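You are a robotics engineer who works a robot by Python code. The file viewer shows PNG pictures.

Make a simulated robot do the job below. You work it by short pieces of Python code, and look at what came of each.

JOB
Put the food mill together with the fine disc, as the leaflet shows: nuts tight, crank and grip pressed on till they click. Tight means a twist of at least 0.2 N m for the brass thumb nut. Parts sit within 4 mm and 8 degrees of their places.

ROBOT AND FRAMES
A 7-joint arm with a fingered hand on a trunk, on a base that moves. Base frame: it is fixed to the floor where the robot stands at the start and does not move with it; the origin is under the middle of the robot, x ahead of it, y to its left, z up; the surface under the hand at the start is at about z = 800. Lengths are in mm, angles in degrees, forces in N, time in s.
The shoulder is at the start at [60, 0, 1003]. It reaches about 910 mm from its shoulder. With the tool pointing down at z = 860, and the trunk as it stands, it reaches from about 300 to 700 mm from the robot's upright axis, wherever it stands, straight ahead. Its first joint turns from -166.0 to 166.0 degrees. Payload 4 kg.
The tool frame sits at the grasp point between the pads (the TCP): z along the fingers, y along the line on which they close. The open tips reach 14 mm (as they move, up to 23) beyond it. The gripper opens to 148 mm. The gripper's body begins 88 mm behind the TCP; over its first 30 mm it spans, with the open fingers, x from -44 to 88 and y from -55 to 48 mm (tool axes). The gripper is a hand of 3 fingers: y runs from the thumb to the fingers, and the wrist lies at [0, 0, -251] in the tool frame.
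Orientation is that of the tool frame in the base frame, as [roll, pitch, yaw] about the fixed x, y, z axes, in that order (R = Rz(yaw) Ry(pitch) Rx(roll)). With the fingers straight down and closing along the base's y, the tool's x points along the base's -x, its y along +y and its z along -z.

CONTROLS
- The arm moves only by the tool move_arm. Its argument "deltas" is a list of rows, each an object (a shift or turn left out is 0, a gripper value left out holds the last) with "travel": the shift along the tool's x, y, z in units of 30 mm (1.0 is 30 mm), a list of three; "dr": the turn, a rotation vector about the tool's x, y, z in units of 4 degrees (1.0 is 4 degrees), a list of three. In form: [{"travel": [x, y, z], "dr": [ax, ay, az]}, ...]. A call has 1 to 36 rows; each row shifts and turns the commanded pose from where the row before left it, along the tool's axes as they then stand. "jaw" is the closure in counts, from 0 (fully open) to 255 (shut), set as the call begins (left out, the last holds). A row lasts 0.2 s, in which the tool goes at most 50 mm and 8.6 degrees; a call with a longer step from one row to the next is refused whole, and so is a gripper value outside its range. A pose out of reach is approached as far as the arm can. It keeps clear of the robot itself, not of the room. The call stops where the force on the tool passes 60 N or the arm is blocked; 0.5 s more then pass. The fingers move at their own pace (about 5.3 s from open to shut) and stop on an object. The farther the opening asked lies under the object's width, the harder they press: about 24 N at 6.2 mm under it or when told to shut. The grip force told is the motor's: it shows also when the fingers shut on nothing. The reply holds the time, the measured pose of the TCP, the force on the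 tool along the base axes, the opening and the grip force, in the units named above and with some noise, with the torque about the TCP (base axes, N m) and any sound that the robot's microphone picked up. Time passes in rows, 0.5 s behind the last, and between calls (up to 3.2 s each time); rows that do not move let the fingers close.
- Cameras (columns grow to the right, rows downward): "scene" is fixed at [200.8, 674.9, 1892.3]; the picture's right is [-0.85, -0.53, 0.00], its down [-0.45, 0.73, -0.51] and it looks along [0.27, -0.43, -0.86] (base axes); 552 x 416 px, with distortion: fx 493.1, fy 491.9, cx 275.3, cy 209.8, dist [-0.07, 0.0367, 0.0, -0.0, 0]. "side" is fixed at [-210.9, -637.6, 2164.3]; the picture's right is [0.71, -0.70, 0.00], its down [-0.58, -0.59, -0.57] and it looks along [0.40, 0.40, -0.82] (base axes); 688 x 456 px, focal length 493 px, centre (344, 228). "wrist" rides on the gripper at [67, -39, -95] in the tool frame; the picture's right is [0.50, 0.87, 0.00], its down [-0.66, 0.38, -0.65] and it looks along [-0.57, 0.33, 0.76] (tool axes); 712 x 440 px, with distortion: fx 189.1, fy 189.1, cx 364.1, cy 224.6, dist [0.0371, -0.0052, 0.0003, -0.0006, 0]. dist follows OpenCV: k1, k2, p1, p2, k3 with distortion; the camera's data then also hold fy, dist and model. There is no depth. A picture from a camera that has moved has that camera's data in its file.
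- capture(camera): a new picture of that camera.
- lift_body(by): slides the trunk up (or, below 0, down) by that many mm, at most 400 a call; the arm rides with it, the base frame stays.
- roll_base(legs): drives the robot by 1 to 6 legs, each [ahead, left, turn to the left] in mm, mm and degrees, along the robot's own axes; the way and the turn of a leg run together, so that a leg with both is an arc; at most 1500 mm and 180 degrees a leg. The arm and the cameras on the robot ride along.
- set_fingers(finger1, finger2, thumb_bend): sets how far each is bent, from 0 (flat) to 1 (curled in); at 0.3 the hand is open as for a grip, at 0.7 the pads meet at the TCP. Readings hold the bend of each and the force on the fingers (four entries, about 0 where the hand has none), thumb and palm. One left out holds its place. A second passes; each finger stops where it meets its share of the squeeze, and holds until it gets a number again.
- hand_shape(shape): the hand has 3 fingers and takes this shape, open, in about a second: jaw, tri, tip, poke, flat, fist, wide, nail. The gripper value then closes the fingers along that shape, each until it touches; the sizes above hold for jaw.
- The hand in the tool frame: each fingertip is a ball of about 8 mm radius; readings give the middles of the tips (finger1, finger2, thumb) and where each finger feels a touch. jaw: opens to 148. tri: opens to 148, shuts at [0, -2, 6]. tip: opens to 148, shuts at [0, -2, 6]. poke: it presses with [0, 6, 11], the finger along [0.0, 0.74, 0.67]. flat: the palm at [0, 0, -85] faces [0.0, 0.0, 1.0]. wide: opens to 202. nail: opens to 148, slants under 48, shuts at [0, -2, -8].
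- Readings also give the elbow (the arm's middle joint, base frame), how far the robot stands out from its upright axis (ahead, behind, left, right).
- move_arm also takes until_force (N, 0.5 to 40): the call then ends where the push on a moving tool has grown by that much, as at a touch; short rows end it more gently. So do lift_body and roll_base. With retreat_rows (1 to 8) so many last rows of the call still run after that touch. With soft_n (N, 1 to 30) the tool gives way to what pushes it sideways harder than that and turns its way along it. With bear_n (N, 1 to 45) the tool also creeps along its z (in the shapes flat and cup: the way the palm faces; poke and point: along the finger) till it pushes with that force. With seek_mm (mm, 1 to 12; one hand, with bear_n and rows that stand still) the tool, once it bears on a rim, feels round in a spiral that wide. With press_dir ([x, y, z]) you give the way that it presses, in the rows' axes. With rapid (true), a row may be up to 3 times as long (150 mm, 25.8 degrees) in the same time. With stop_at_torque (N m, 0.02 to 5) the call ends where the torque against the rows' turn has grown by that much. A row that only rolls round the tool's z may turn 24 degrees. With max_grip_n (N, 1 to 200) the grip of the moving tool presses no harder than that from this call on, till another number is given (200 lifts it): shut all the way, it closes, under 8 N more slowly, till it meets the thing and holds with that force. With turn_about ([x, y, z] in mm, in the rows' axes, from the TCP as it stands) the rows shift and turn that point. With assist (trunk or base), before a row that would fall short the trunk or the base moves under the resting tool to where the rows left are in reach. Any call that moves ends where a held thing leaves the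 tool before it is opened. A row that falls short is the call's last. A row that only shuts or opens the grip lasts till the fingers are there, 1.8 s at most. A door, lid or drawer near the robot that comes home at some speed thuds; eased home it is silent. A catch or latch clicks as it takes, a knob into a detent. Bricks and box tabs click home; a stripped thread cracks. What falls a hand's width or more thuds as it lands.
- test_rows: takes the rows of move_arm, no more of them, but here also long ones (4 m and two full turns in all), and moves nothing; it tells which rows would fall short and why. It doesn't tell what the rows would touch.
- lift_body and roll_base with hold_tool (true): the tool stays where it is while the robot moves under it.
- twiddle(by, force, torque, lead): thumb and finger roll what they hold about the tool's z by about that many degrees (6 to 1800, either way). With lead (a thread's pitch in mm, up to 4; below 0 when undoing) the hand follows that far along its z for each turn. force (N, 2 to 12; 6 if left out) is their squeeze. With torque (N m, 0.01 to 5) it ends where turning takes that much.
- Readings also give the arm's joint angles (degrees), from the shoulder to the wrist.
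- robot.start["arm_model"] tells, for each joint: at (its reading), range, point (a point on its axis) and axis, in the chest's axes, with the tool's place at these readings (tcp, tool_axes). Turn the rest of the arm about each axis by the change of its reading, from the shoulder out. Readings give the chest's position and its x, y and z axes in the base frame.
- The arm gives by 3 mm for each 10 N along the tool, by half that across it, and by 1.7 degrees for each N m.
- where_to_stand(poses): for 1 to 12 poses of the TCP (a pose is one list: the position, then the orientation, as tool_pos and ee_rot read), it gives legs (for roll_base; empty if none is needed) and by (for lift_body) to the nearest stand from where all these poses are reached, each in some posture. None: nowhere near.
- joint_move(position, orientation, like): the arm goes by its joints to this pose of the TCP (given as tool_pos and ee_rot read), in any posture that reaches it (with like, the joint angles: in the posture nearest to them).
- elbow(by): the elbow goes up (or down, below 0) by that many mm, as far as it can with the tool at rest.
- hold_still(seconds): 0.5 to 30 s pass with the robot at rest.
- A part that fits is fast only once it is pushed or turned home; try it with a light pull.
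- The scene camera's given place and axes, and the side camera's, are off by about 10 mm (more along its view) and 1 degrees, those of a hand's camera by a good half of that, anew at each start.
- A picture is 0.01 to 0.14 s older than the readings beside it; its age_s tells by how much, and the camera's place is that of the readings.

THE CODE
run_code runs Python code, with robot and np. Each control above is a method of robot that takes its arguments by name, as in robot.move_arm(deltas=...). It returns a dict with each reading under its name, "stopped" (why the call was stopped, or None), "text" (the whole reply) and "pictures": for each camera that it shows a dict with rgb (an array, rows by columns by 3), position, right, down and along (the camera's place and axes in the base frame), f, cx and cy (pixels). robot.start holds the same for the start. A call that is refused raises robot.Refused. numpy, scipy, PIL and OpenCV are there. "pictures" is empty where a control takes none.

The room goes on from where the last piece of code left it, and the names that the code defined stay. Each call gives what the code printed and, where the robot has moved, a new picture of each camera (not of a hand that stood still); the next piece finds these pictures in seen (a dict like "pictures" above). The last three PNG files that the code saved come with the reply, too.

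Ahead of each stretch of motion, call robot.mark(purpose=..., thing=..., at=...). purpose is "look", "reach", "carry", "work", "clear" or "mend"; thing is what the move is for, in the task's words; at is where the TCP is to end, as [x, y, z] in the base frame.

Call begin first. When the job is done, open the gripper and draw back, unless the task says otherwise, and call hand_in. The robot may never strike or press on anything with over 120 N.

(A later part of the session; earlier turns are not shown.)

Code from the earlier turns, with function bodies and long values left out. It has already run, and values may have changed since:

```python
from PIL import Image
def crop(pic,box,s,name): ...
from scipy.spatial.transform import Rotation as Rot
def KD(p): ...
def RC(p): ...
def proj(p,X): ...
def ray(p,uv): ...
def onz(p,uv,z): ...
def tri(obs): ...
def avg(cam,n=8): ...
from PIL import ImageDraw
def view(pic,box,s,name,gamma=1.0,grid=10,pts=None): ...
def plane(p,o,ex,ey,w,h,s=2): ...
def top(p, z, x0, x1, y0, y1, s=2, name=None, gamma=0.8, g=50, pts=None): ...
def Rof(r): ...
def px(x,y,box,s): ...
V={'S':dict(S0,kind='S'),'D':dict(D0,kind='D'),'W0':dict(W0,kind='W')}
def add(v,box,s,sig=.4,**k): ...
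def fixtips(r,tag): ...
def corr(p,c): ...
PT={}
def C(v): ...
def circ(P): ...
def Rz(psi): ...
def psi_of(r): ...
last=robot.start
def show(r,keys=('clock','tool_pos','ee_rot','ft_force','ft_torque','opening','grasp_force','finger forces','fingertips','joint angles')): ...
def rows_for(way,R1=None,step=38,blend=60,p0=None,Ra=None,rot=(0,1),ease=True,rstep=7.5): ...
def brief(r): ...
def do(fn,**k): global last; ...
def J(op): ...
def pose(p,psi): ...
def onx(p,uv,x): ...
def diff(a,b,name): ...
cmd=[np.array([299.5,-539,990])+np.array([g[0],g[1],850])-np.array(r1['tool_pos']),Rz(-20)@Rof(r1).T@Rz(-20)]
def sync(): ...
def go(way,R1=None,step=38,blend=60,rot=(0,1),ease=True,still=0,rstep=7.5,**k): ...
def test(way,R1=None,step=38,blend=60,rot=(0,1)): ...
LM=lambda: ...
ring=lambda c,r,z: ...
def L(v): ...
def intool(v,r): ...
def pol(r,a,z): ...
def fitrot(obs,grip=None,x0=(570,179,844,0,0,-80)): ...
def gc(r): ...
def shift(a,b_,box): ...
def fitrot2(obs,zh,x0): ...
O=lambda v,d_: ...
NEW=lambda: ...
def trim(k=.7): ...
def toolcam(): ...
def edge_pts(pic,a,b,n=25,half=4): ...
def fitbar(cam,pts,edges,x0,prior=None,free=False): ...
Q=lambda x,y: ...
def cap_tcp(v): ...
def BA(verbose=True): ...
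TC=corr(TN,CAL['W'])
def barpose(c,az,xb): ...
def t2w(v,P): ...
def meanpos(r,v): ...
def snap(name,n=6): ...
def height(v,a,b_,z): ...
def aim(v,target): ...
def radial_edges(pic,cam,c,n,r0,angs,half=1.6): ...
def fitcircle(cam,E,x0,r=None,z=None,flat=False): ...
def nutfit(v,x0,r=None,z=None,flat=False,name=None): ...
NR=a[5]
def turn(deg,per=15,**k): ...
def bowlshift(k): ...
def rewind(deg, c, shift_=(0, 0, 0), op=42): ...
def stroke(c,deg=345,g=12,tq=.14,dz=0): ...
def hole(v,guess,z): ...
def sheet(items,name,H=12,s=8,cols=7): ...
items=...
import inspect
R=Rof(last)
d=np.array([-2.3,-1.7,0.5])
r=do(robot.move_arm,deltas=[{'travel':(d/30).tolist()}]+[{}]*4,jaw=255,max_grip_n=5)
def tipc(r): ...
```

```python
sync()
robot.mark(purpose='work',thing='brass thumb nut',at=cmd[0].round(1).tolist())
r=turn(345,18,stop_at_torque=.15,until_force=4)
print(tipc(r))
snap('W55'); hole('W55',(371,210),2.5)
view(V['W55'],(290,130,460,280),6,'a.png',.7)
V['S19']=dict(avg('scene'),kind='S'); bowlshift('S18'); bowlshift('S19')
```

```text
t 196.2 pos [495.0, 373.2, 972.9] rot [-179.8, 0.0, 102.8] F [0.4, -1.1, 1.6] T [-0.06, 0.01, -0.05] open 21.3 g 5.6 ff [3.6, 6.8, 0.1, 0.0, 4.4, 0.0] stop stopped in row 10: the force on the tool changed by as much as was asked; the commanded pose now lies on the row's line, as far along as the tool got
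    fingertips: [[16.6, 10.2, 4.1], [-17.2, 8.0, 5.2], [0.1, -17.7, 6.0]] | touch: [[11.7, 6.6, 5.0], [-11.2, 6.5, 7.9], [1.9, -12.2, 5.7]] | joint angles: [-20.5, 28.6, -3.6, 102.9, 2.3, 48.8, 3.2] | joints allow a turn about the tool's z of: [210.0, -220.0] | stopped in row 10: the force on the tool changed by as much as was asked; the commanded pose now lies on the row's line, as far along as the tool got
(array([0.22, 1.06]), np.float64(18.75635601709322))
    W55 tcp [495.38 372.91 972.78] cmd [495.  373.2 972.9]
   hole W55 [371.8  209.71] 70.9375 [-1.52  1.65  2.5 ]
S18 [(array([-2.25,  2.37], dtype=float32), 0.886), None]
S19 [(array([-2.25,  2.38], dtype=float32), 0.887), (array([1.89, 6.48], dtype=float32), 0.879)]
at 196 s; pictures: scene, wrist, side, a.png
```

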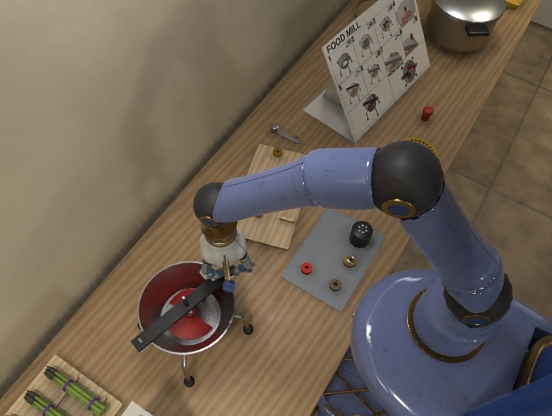

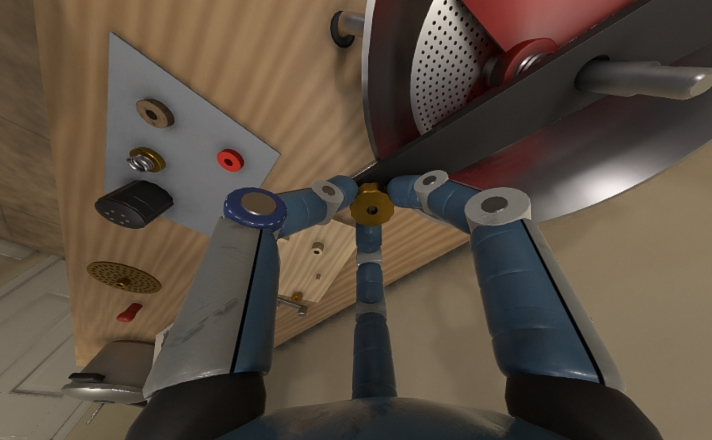

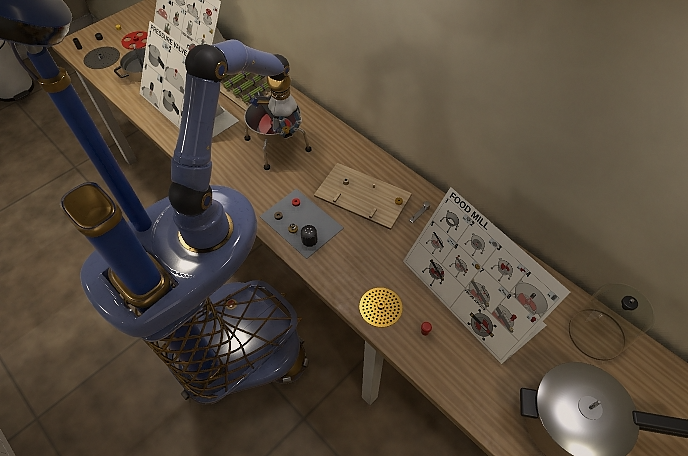

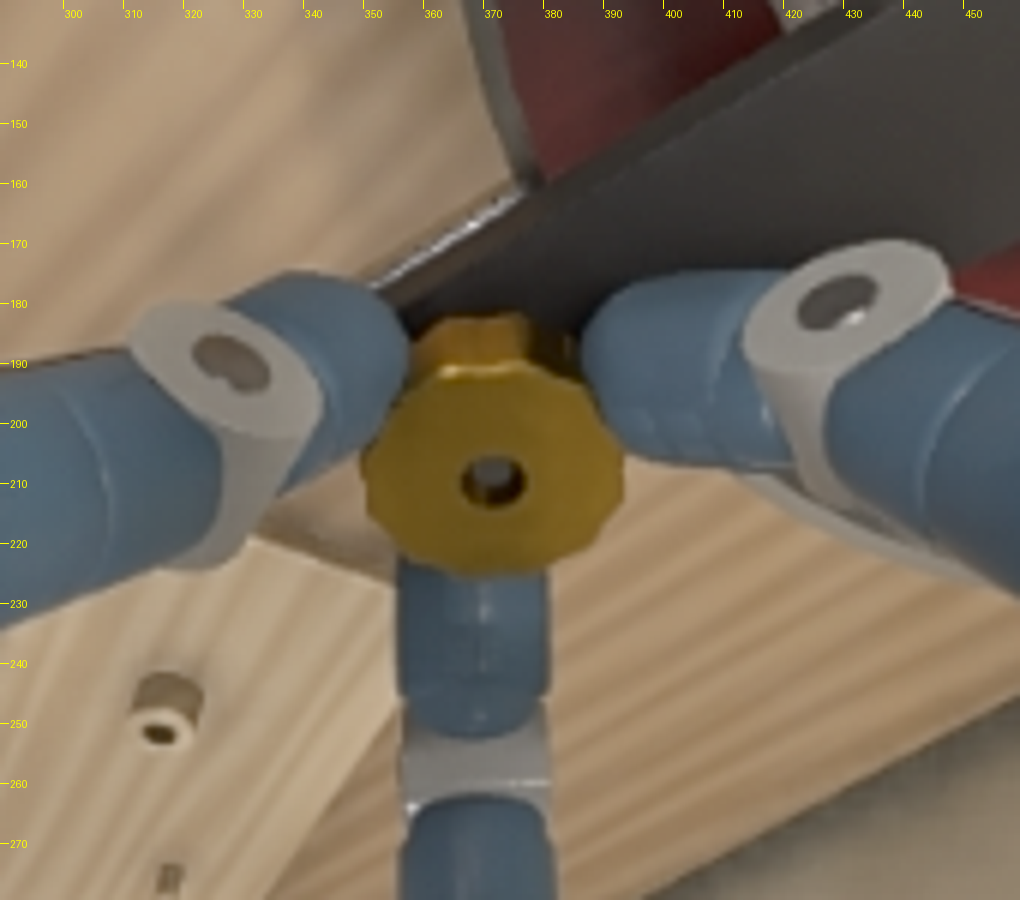

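```python
r=turn(195,15,stop_at_torque=.15,until_force=6)
print(tipc(r))
snap('W56'); hole('W56',(371,210),2.5)
view(V['W56'],(290,130,460,280),6,'a.png',.7)
V['S20']=dict(avg('scene'),kind='S'); bowlshift('S20')
```

```text
t 199.3 pos [494.6, 375.6, 974.2] rot [179.7, -0.1, -92.3] F [-2.7, 2.0, 0.1] T [0.09, 0.14, 0.13] open 22.0 g 4.6 ff [2.9, 8.7, 0.0, 0.0, 5.8, 0.0] stop None
    fingertips: [[17.2, 8.6, 4.4], [-14.3, 13.0, 7.0], [0.5, -20.7, 6.1]] | touch: [[10.6, 6.2, 5.4], [-13.8, 8.8, 13.6], [2.4, -13.9, 6.1]] | joint angles: [-56.4, 39.9, -53.1, 102.8, 37.6, 57.2, 170.6] | joints allow a turn about the tool's z of: [20.0, -360.0]
(array([-0.18, -0.9 ]), np.float64(19.811115701960855))
    W56 tcp [494.85 375.14 974.66] cmd [494.6 375.6 974.2]
   hole W56 [372.02 207.44] 55.625 [0.02 0.88 2.5 ]
S20 [(array([-2.25,  2.35], dtype=float32), 0.887), (array([1.74, 6.29], dtype=float32), 0.946)]
at 199 s; pictures: scene, wrist, side, a.png
```

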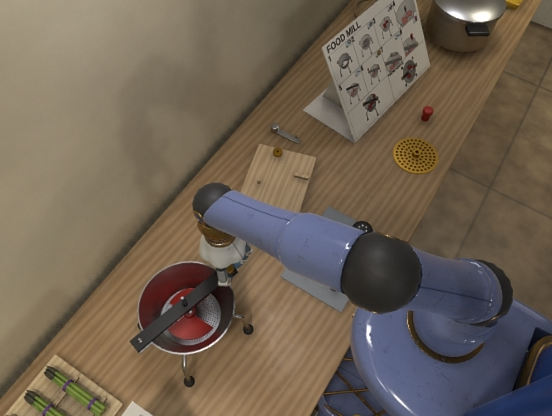

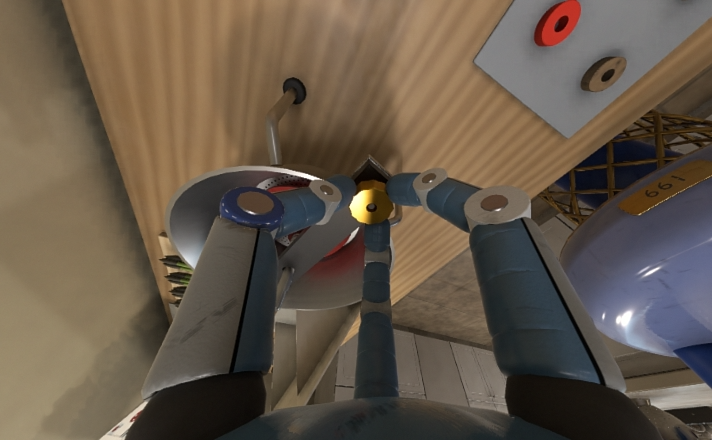

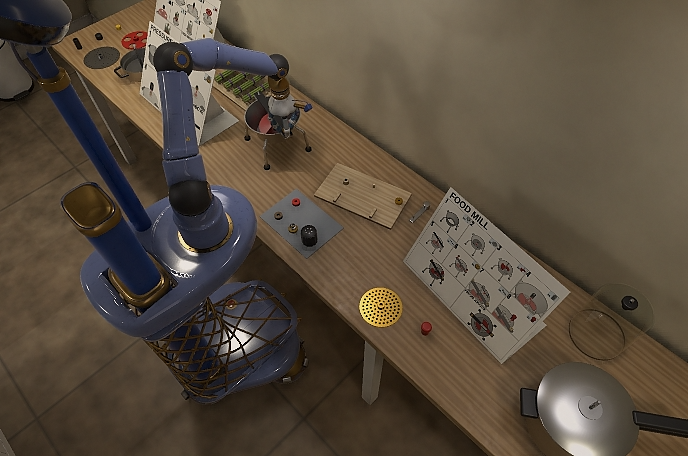

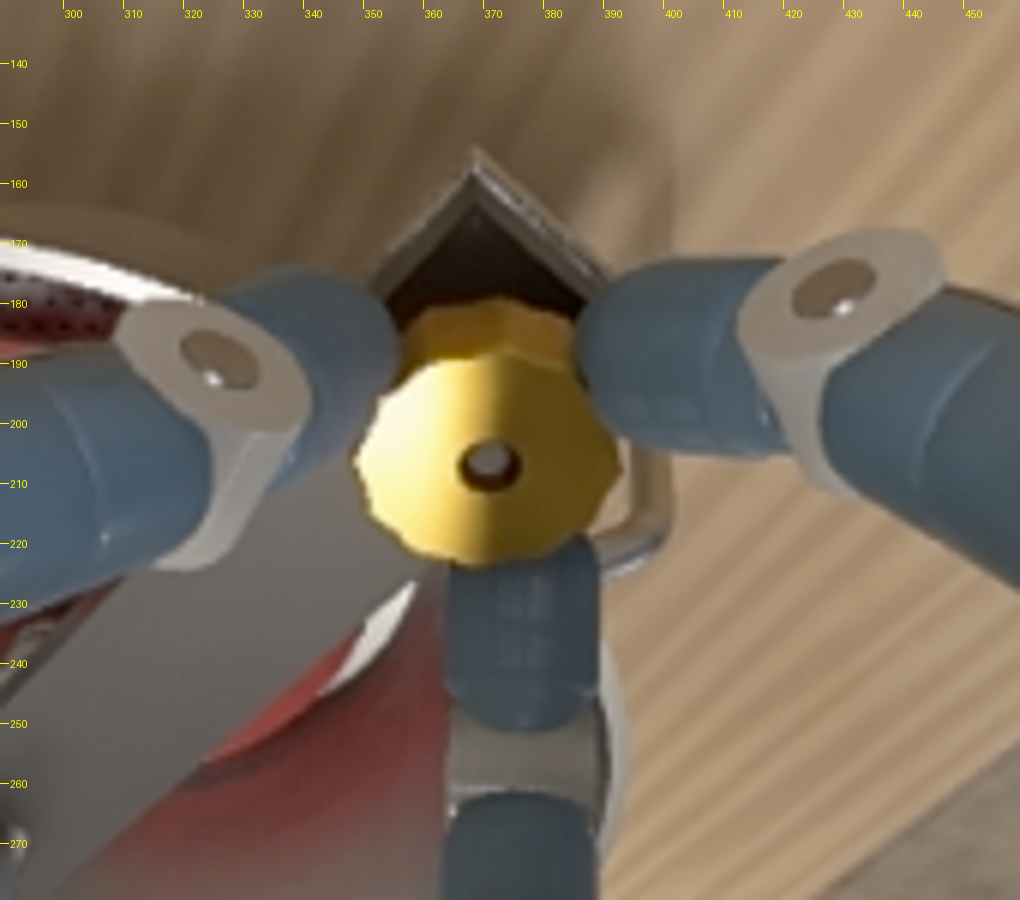

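```python
def meanft(n=12):
    rs=[robot.capture(camera='wrist') for i in range(n)]
    for k in('ft_force','ft_torque','tool_pos','finger forces'):
        if k in rs[0]: print(k,np.mean([r[k] for r in rs],0).round(3),np.std([r[k] for r in rs],0).round(3))
    if 'fingertips' in rs[0]: print(np.mean([r['fingertips'] for r in rs],0))
    return rs
rs=meanft(); print(rs[0].keys())
```

```text
dict_keys(['stopped', 'text', 'taken', 'pictures'])
at 199 s; pictures: none, as the robot has not moved
```

```python
r=do(robot.hold_still,seconds=.5)
```

```text
t 199.8 pos [494.5, 375.5, 974.0] rot [179.6, -0.1, -92.1] F [-1.4, 0.3, 0.6] T [0.13, 0.11, 0.13] open 22.2 g 5.0 ff [2.6, 8.7, 0.1, 0.0, 5.9, 0.0] stop None
    mean force: [-2.14, 0.97, 0.28] | fingertips: [[17.2, 8.6, 4.4], [-14.3, 13.0, 7.0], [0.5, -20.7, 6.1]] | touch: [[10.7, 6.4, 5.4], [-15.3, 9.3, 14.0], [2.6, -13.6, 6.6]] | joint angles: [-56.4, 39.9, -53.0, 102.8, 37.5, 57.2, 170.4]
at 200 s; pictures: scene, wrist, side
```

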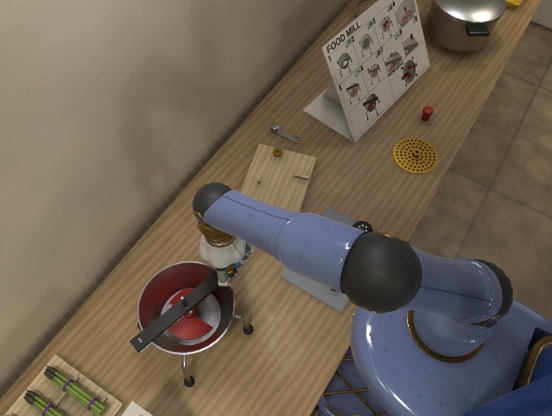

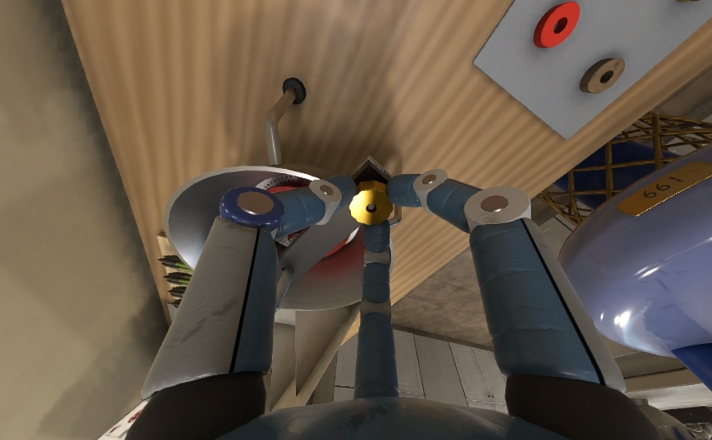

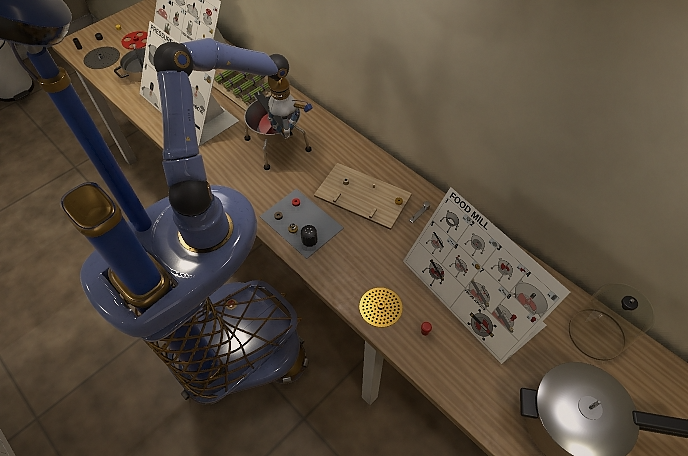

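```python
print(NR)
for v in('W53','W54','W55','W56'):
    nutfit(v,[-1 if v!='W53' else -3.5,1.5 if v!='W53' else 0,2.5,0,0,NR],r=NR,flat=True)
view(V['W54'],(330,145,415,230),12,'a.png',.6)
view(V['W55'],(330,145,415,230),12,'b.png',.5)
view(V['W56'],(330,145,415,230),12,'c.png',.6)
```

```text
13.434064382937304
W53 [-4.83  0.77  4.56 -0.03 -0.06 13.42] [0.32 0.2  0.49 0.19 0.2  0.05] 31.4
W54 [-2.11  2.81  3.86  0.02 -0.05 13.43] [0.3  0.2  0.48 0.19 0.2  0.05] 25.1
W55 [-0.95  1.12  1.74  0.01  0.06 13.42] [0.32 0.21 0.5  0.19 0.21 0.05] 51.6
W56 [-2.05  1.44  5.25  0.02  0.01 13.42] [0.31 0.2  0.5  0.19 0.19 0.05] 36.7
at 200 s; pictures: a.png, b.png, c.png
```

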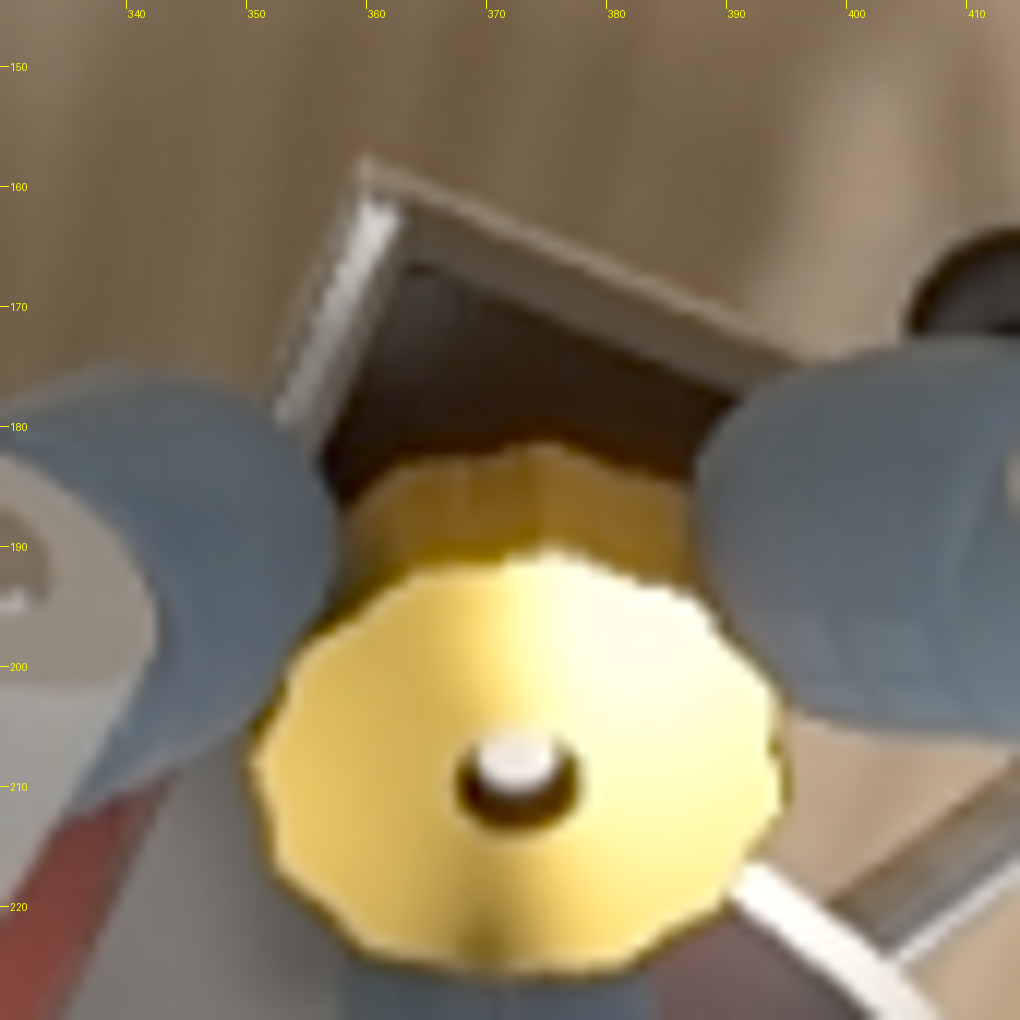

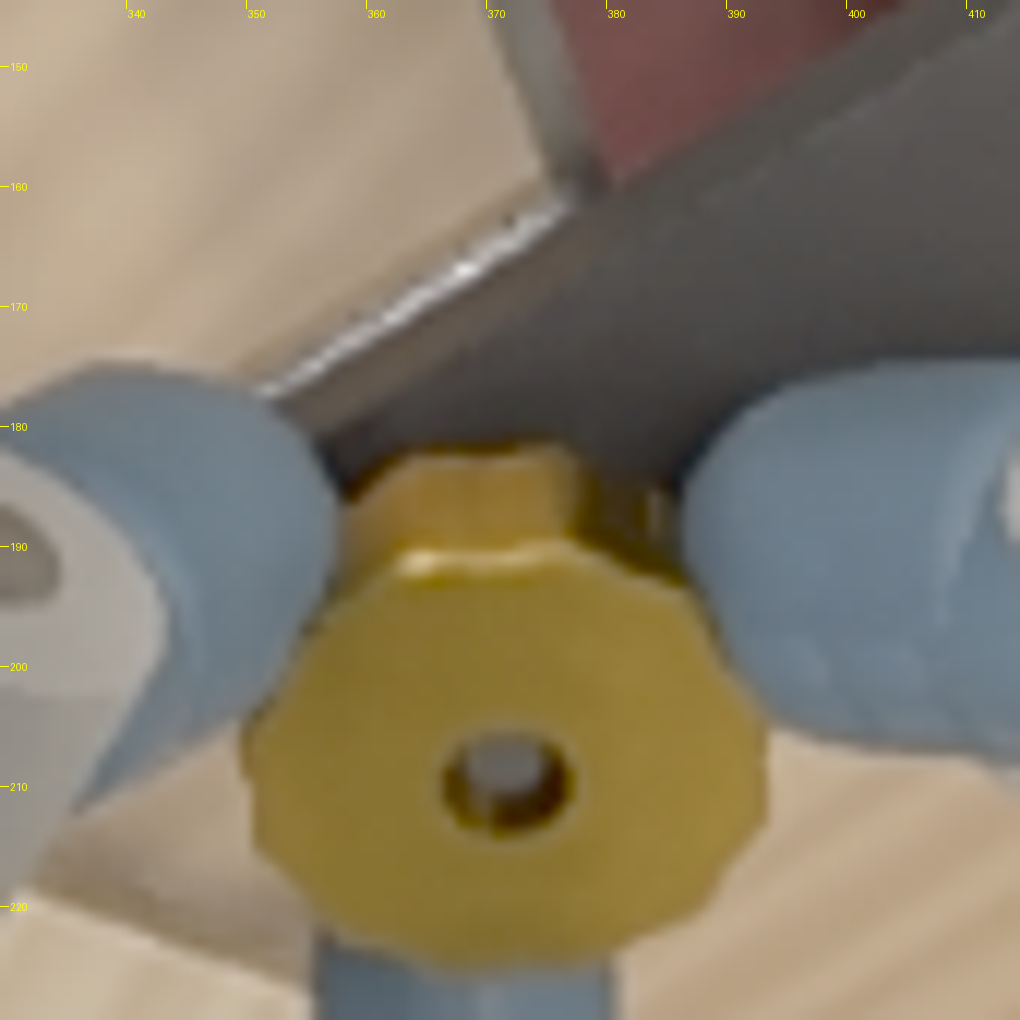

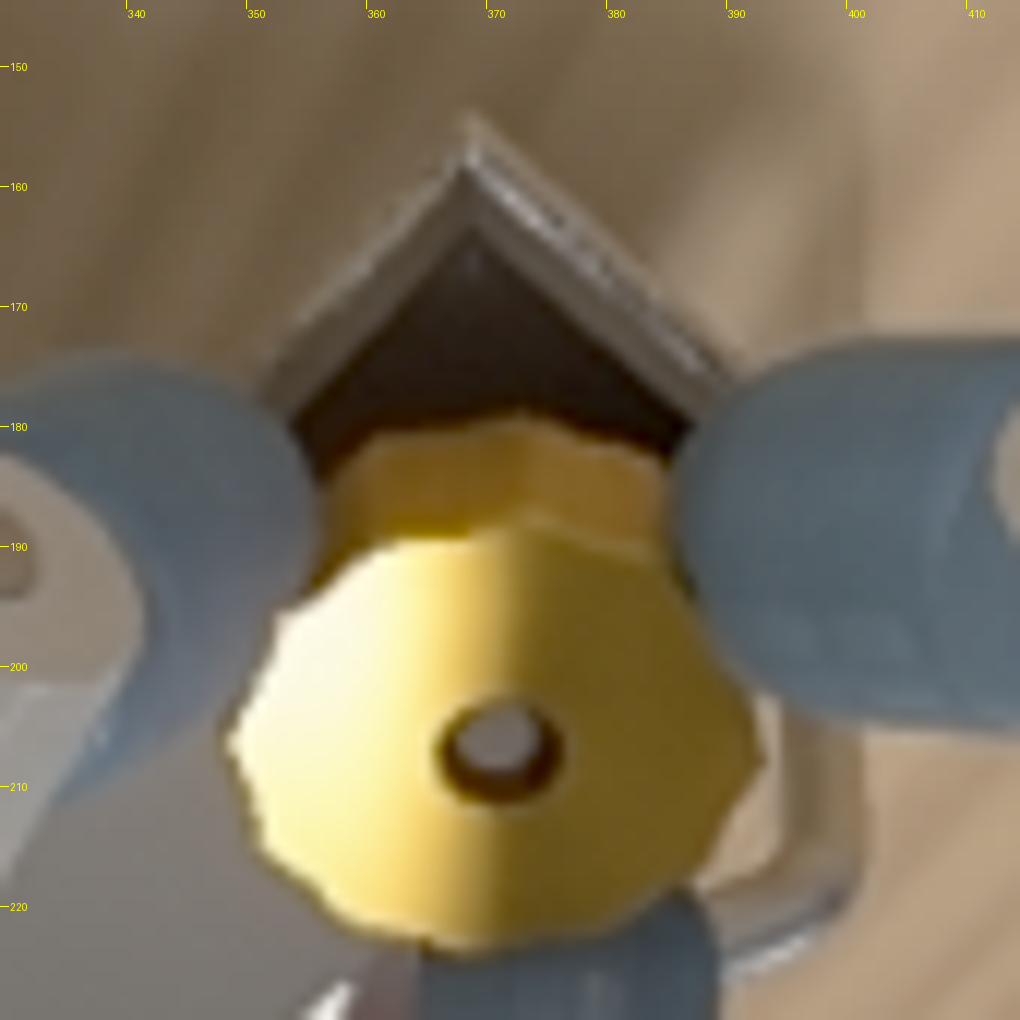

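```python
def rew(deg,target,op=40):
    r=do(robot.move_arm,deltas=[{}]*3,jaw=J(op))
    if max(r['finger forces'])>.6: r=do(robot.move_arm,deltas=[{}]*2,jaw=J(op))
    assert max(r['finger forces'])<1.0
    n=int(np.ceil(deg/23.5)); R=Rof(r); d=np.array(target,float)-np.array(r['tool_pos']); rows=[]
    for i in range(n):
        Ri=R@Rot.from_rotvec([0,0,-np.radians(deg)*i/n]).as_matrix()
        rows.append({'dr':[0,0,-deg/n/4]})
    r=do(robot.move_arm,deltas=rows); sync(); return r
robot.mark(purpose='work',thing='brass thumb nut',at=[496,374.5,972])
r=rew(330,[496,374.5,972])
snap('W57'); x=nutfit('W57',[*hole('W57',(370,208),5),0,0,NR],r=NR,flat=True)
view(V['W57'],(330,145,415,230),12,'a.png',.6)
```

```text
t 201.6 pos [495.8, 374.5, 973.4] rot [179.8, -0.2, -92.2] F [0.1, -0.1, 0.9] T [0.01, 0.02, 0.04] open 38.6 g 0.2 ff [0.0, 0.0, 0.0, 0.0, 0.0, 0.1] stop None
    mean force: [-0.45, 0.24, 0.01] | fingertips: [[23.7, 13.5, 6.8], [-23.6, 14.7, 6.7], [-0.7, -27.9, 6.2]] | joint angles: [-56.6, 40.0, -53.1, 102.8, 37.4, 57.0, 170.7] | joints allow a turn about the tool's z of: [20.0, -360.0]
t 205.0 pos [495.3, 375.0, 973.3] rot [179.7, -0.1, -122.0] F [-1.6, 2.1, 1.5] T [-0.04, 0.01, -0.06] open 39.9 g 0.0 ff [2.5, 0.0, 0.0, 0.0, 0.1, 0.1] stop None
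    fingertips: [[24.5, 17.5, 5.4], [-23.6, 14.0, 6.2], [-0.6, -27.4, 6.1]] | touch: [[22.3, 12.0, 5.8], -, -] | joint angles: [0.7, 30.4, 23.6, 103.0, -15.1, 49.9, -117.9] | joints allow a turn about the tool's z of: [350.0, -90.0]
    W57 tcp [495.34 374.93 973.17] cmd [495.3 375.  973.3]
no hole [[    0     0   108   108 11501]
 [   16    32     4     7    19]
 [   15    54     7     8    34]
 [   31    64     5     4    12]
 [   10    69     7     7    29]
 [   18    70     8     8    39]
 [   26    74     6     8    30]]
Traceback (most recent call last):
  File "code88", line 12, in <module>
    snap('W57'); x=nutfit('W57',[*hole('W57',(370,208),5),0,0,NR],r=NR,flat=True)
                                ^^^^^^^^^^^^^^^^^^^^^^^^^^^^^^^^^
TypeError: Value after * must be an iterable, not NoneType
at 205 s; pictures: scene, wrist, side
```

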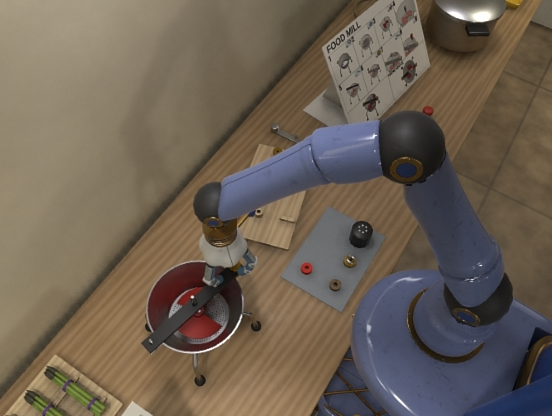

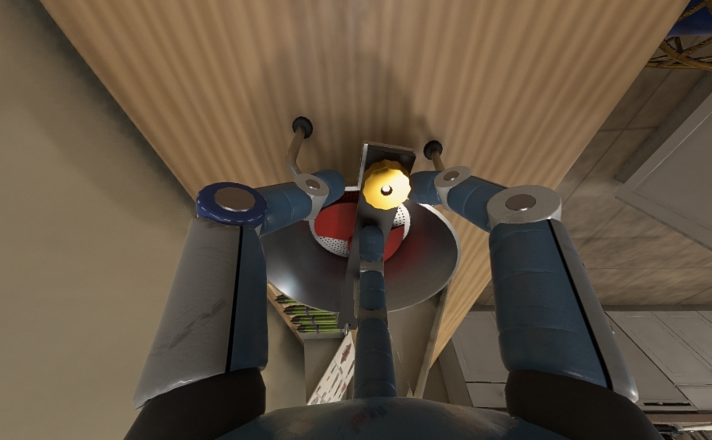

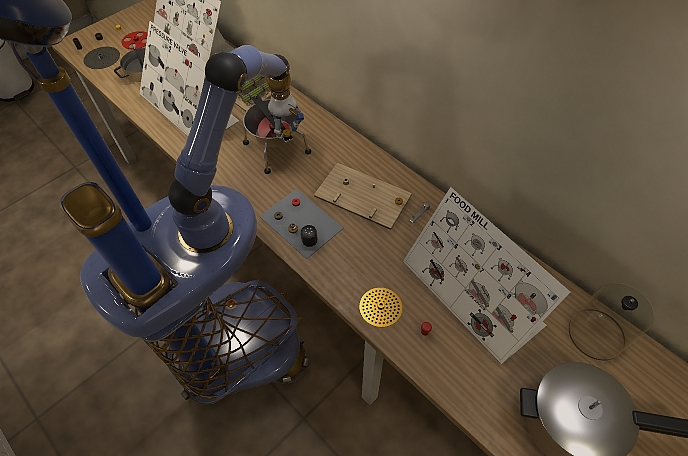

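```python
V['S21']=dict(avg('scene'),kind='S'); V['D15']=dict(avg('side'),kind='D')
view(V['S21'],(120,245,270,400),7,'c.png',.8)
view(V['W57'],(300,120,460,270),7,'a.png',.6)
view(V['D15'],(235,80,325,185),10,'b.png',.8)
x=nutfit('W57',[*hole('W57',(387,189),4),0,0,NR],r=NR,flat=True)
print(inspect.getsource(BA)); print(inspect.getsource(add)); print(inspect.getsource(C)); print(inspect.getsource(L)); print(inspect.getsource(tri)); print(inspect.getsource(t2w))
print({k:np.round(v,1) for k,v in PT.items()})
```

```text
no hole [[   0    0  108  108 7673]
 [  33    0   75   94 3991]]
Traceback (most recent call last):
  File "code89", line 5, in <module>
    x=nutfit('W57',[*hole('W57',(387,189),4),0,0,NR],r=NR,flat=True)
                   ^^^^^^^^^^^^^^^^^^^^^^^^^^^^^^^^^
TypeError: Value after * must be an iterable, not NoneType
at 205 s; pictures: c.png, a.png, b.png
```

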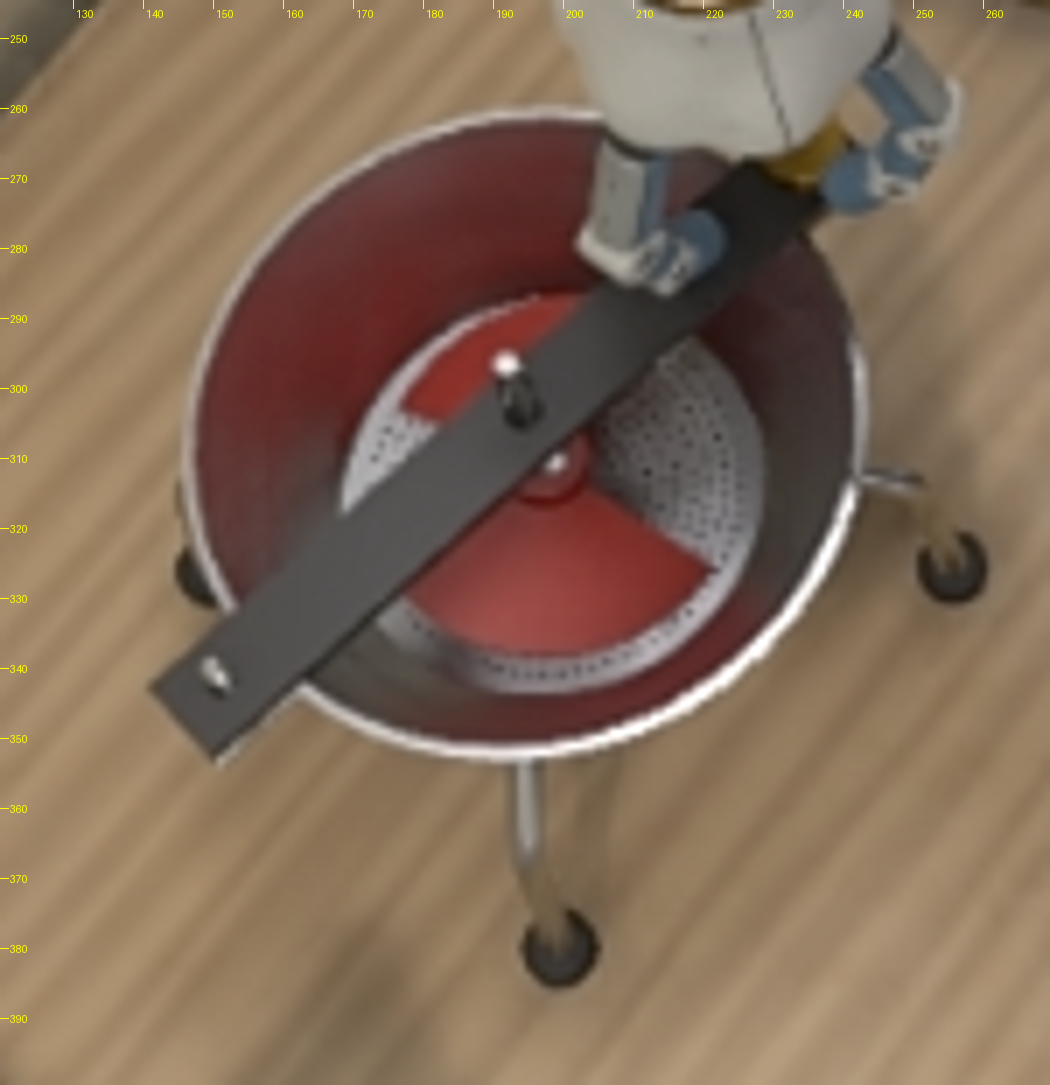

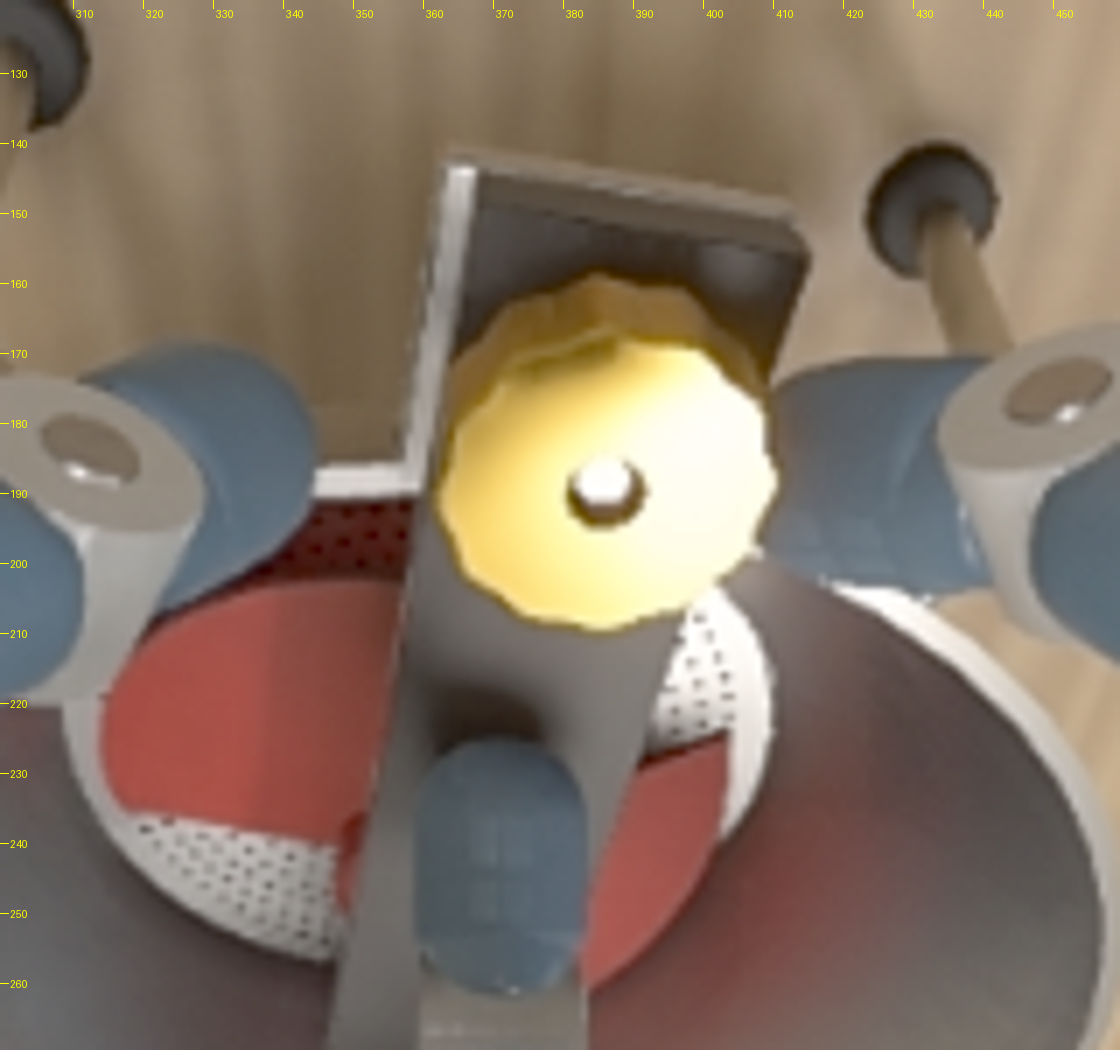

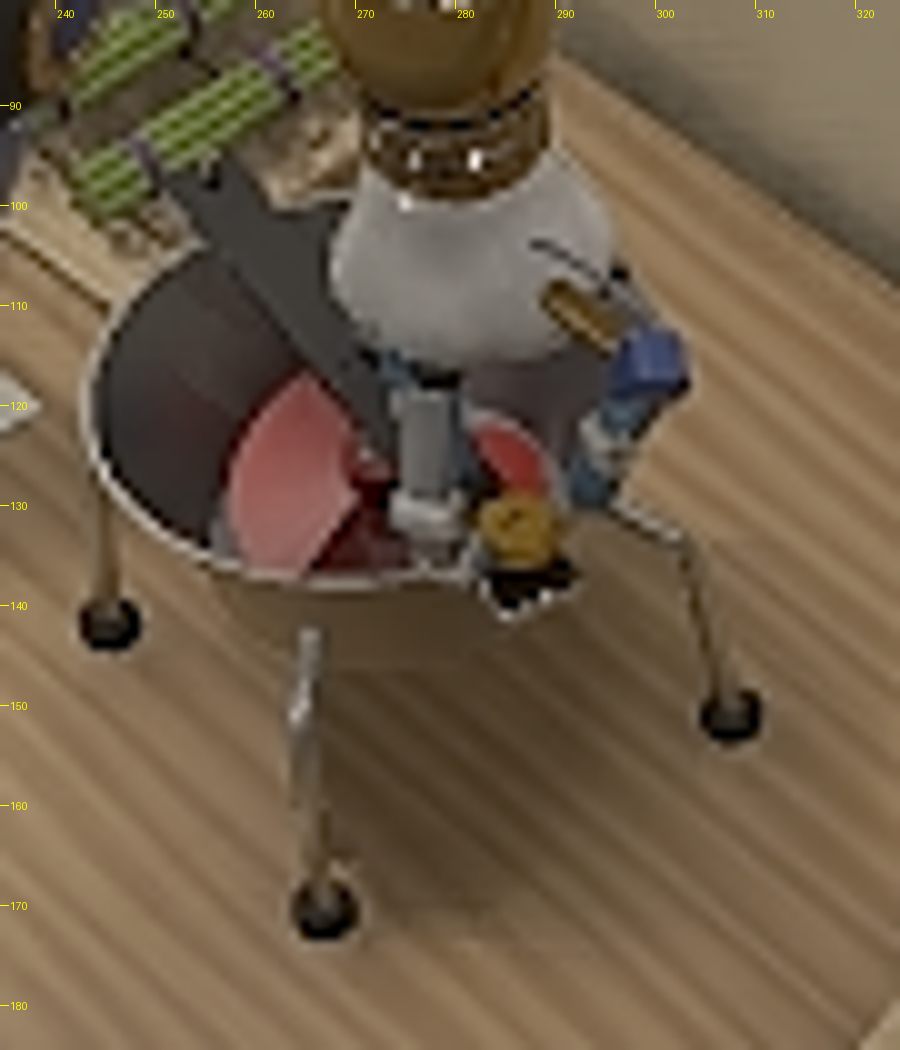

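```python
print({k:np.round(v,1) for k,v in PT.items()})
bx=(300,120,460,270)
for z in(14,16,18,20):
    a=onz(TC,px(476,205,bx,7),z); b=onz(TC,px(810,256,bx,7),z); print(z,a,b,np.linalg.norm(a-b))
print(np.linalg.norm(PT['e1a']-PT['e1b']))
h=px(605,491,bx,7); print([onz(TC,h,z) for z in(2,4)])
x=nutfit('W57',[*onz(TC,h,4),0,0,NR],r=NR,flat=True)
bs=(120,245,270,400)
for nm,p,z in[('shaft',(506,364),993.5),('far',(210,666),968.7),('shaft old',(442,367),993.5),('far old',(134,660),968.7)]: print(nm,onz(C('S'),px(*p,bs,7),z))
```

```text
{'bA': array([538.6, -65. , 807.9]), 'bB': array([452.6, 219.2, 807.9]), 'bC': array([613.5, 268.7, 807.9]), 'bD': array([699.1, -17.4, 807.9]), 'nut1': array([634.3, -14.6, 824.3]), 'nut2': array([613.6,  38.7, 824.3]), 'h1': array([556.6, -23.2, 828.8]), 'h2': array([524.9,  83.6, 829. ]), 'h3': array([491.7, 190.8, 828.9]), 'mA': array([427.8,  29.6, 801.9]), 'mB': array([428.1, 268.8, 802. ]), 'mC': array([258.5, 269.2, 802. ]), 'mD': array([259.4,  30.2, 801.9]), 'red': array([383.8, 219.1, 815.2]), 'brn': array([303.7, 218.8, 815. ]), 'cap': array([313.8,  74.4, 860. ]), 'shaft': array([569.1, 177.9, 923.7]), 'crk': array([ 687.8, -109.7,  820.7]), 'spr': array([656.6,  32. , 840.7]), 'e1a': array([523.4, 352.6, 947.9]), 'e1b': array([493.2, 357.5, 947.8]), 'ft1': array([430.5, 411.2, 803.1]), 'ft2': array([600.3, 380.6, 803. ]), 'st1': array([511.3, 369.8, 968.6]), 'yh': array([ 303.6, -252.9,  818.9]), 'gh': array([ 299.5, -537.3,  818.9]), 'grip': array([ 337.4, -398.1,  837.7]), 'ft3': array([461., 581., 803.]), 'f2_0': array([ 538. ,   10.3, 1189.3]), 'f1_0': array([ 395.7,    9.4, 1187.6]), 'th_0': array([ 466.2, -113.4, 1188. ]), 'lf1': array([ 412.1, -612.8,  802.8]), 'lf2': array([ 469.1, -195.2,  803.3]), 'f2_2': array([ 328.1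, -536.2,  845.5]), 'f1_2': array([ 282.2, -519.7,  844.3]), 'th_2': array([ 289.7, -569. ,  844.2]), 'f2_1': array([ 360.2, -526. ,  986.6]), 'st2': array([550.1, 591.2, 968.8]), 'gh2': array([ 296.6, -482.5,  819. ]), 'hub': array([530.4, 479.5, 898.8]), 'k1': array([585.7, 123. , 837.6]), 'k2': array([616.4, 211. , 815.2]), 'k3': array([552.7, 232.9, 839. ]), 'rh': array([569. , 177.7, 844.3]), 'c1': array([499.9, 210.8, 827.7]), 'c2': array([473.1, 202.6, 827.7]), 'c3': array([574.9, -34.2, 826.5]), 'c4': array([548. , -42.6, 827.1]), 'k4': array([522. , 145.3, 811.1]), 'n1': array([629.9, -35.3, 824.4]), 'n2': array([609.1,  17.8, 824.4]), 'sp': array([652. ,  11.6, 840.7]), 'g1': array([553.6, -48.6, 828.9]), 'g2': array([516.9,  57.2, 828.9]), 'stand': array([565.3, 157.3, 827.8]), 'g3': array([481.6, 163.1, 828.8]), 'top': array([531.3, 478.7, 993.6]), 'rh2': array([531.6, 478.7, 910.7]), 'cpin': array([ 616.2, -113.5,  822. ])}
14 [ 25.48 -17.05  14.  ] [35.18  8.18 14.  ] 27.029685421713143
16 [ 24.88 -16.67  16.  ] [34.77  9.03 16.  ] 27.542185666453157
18 [ 24.29 -16.3   18.  ] [34.36  9.88 18.  ] 28.054685911193175
20 [ 23.69 -15.93  20.  ] [33.95 10.74 20.  ] 28.56718615593319
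30.590358825833007
[array([14.75,  1.1 ,  2.  ]), array([13.85,  1.91,  4.  ])]
W57 [13.33  2.52  4.44  0.07 -0.12 13.42] [0.24 0.22 0.5  0.21 0.24 0.05] 49.5
shaft [510.04 471.4  993.5 ]
far [533.37 581.39 968.7 ]
shaft old [524.58 481.97 993.5 ]
far old [552.11 591.69 968.7 ]
at 205 s; pictures: none, as the robot has not moved
```

```python
R=Rof(last); tgt=cmd[0]+R@np.array([15.2,-0.2,1.0])
robot.mark(purpose='mend',thing='brass thumb nut',at=tgt.round(1).tolist())
r=go([tgt],step=8)
snap('W58'); x=nutfit('W58',[-2,2.6,3.5,0,0,NR],r=NR,flat=True)
view(V['W58'],(330,145,415,230),12,'a.png',.6)
```

```text
t 205.9 pos [488.2, 362.0, 974.2] rot [179.9, 0.0, -122.4] F [0.7, -0.3, 0.1] T [0.03, -0.02, 0.01] open 39.6 g 0.0 ff [0.0, 0.6, 0.0, 0.1, 0.0, 0.0] stop None
    fingertips: [[24.2, 13.7, 6.2], [-23.6, 14.0, 6.2], [0.0, -27.6, 5.9]] | touch: [-, [-24.9, 10.6, 14.4], -] | joint angles: [2.4, 28.8, 23.6, 105.7, -14.7, 48.6, -119.0] | joints allow a turn about the tool's z of: [350.0, -90.0]
    W58 tcp [487.68 361.48 974.04] cmd [487.41 362.   972.33]
W58 [-2.07  3.39  3.04  0.14  0.05 13.42] [0.31 0.22 0.5  0.25 0.2  0.05] 38.4
at 206 s; pictures: scene, wrist, side, a.png
```

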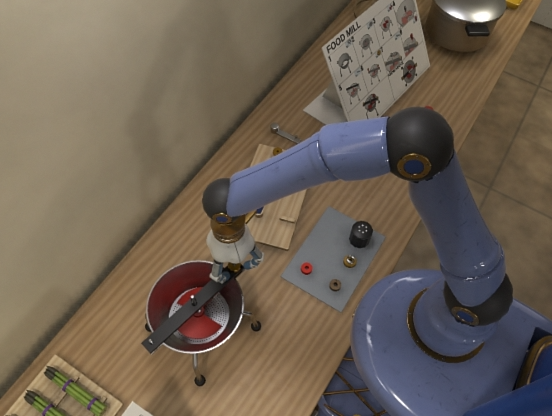

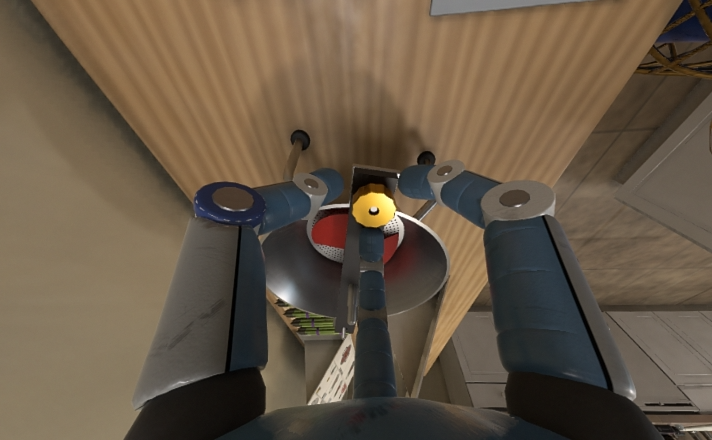

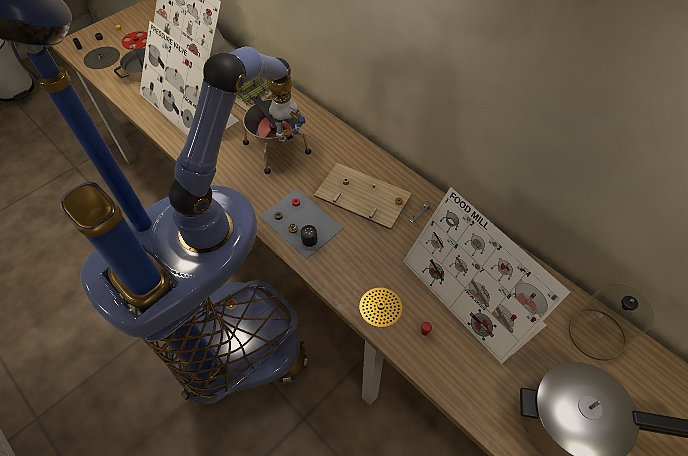

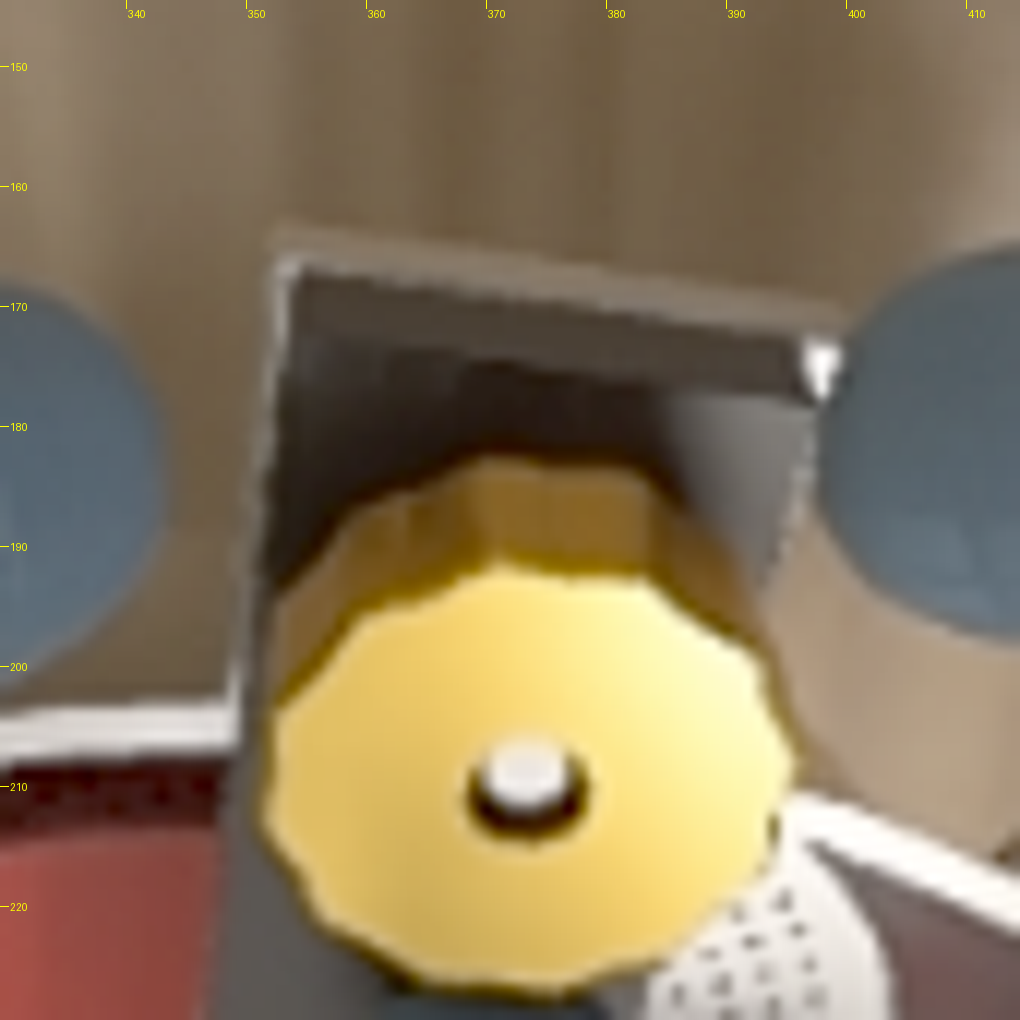

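```python
robot.mark(purpose='work',thing='brass thumb nut',at=[487.7,361.7,976])
r=do(robot.move_arm,deltas=[{'travel':[0,0.3/30,-2.2/30]}]+[{}]*3,jaw=255,max_grip_n=6)
print(tipc(r))
snap('W59'); x=nutfit('W59',[-2,2.8,5,0,0,NR],r=NR,flat=True)
view(V['W59'],(330,145,415,230),12,'a.png',.6)
ok=x[2]>4.4 and x[2]<6.6 and min(np.array(r['finger forces'])[[0,1,4]])>1
if ok:
    r=turn(330,15,stop_at_torque=.12,until_force=5)
    print(tipc(r))
    snap('W60'); x=nutfit('W60',[-2,2,5.5,0,0,NR],r=NR,flat=True)
    view(V['W60'],(330,145,415,230),12,'b.png',.6)
```

```text
t 207.7 pos [488.2, 360.5, 974.2] rot [179.9, -0.1, -122.4] F [1.1, 2.4, 0.1] T [0.04, -0.05, 0.0] open 20.9 g 5.6 ff [5.3, 6.4, 0.0, 0.0, 4.9, 0.1] stop None
    mean force: [-0.06, 0.84, 0.12] | fingertips: [[16.2, 9.9, 6.1], [-16.0, 8.4, 5.9], [0.3, -18.0, 5.4]] | touch: [[10.3, 7.0, 6.7], [-10.5, 7.8, 5.7], [1.8, -12.4, 5.0]] | joint angles: [2.5, 28.7, 23.6, 105.7, -14.6, 48.8, -119.0] | joints allow a turn about the tool's z of: [350.0, -90.0]
(array([0.51, 0.36]), np.float64(18.36249734750442))
    W59 tcp [488.04 360.41 973.76] cmd [487.41 362.   972.33]
W59 [-2.68  3.52  4.97  0.07 -0.   13.42] [0.32 0.22 0.51 0.21 0.19 0.05] 41.0
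t 212.2 pos [487.4, 362.6, 974.9] rot [179.9, 0.3, -35.0] F [0.3, 3.3, -0.9] T [0.0, 0.0, -0.04] open 20.6 g 6.1 ff [5.0, 5.4, 0.1, 0.0, 5.7, 0.1] stop stopped in row 20: the force on the tool changed by as much as was asked; the commanded pose now lies on the row's line, as far along as the tool got
    fingertips: [[16.2, 9.9, 6.1], [-16.8, 8.1, 6.1], [0.3, -18.0, 5.4]] | touch: [[11.2, 7.3, 6.5], [-10.9, 6.4, 5.6], [0.4, -13.5, 6.3]] | joint angles: [-46.3, 32.0, -38.7, 105.7, 25.4, 51.3, 120.8] | joints allow a turn about the tool's z of: [80.0, -360.0] | stopped in row 20: the force on the tool changed by as much as was asked; the commanded pose now lies on the row's line, as far along as the tool got
(array([0.16, 0.56]), np.float64(18.560755382523624))
    W60 tcp [486.99 361.8  974.25] cmd [487.4 362.6 974.9]
W60 [-2.09  2.08  5.12 -0.03 -0.02 13.41] [0.37 0.25 0.58 0.2  0.2  0.06] 79.6
at 212 s; pictures: scene, wrist, side, a.png, b.png
```

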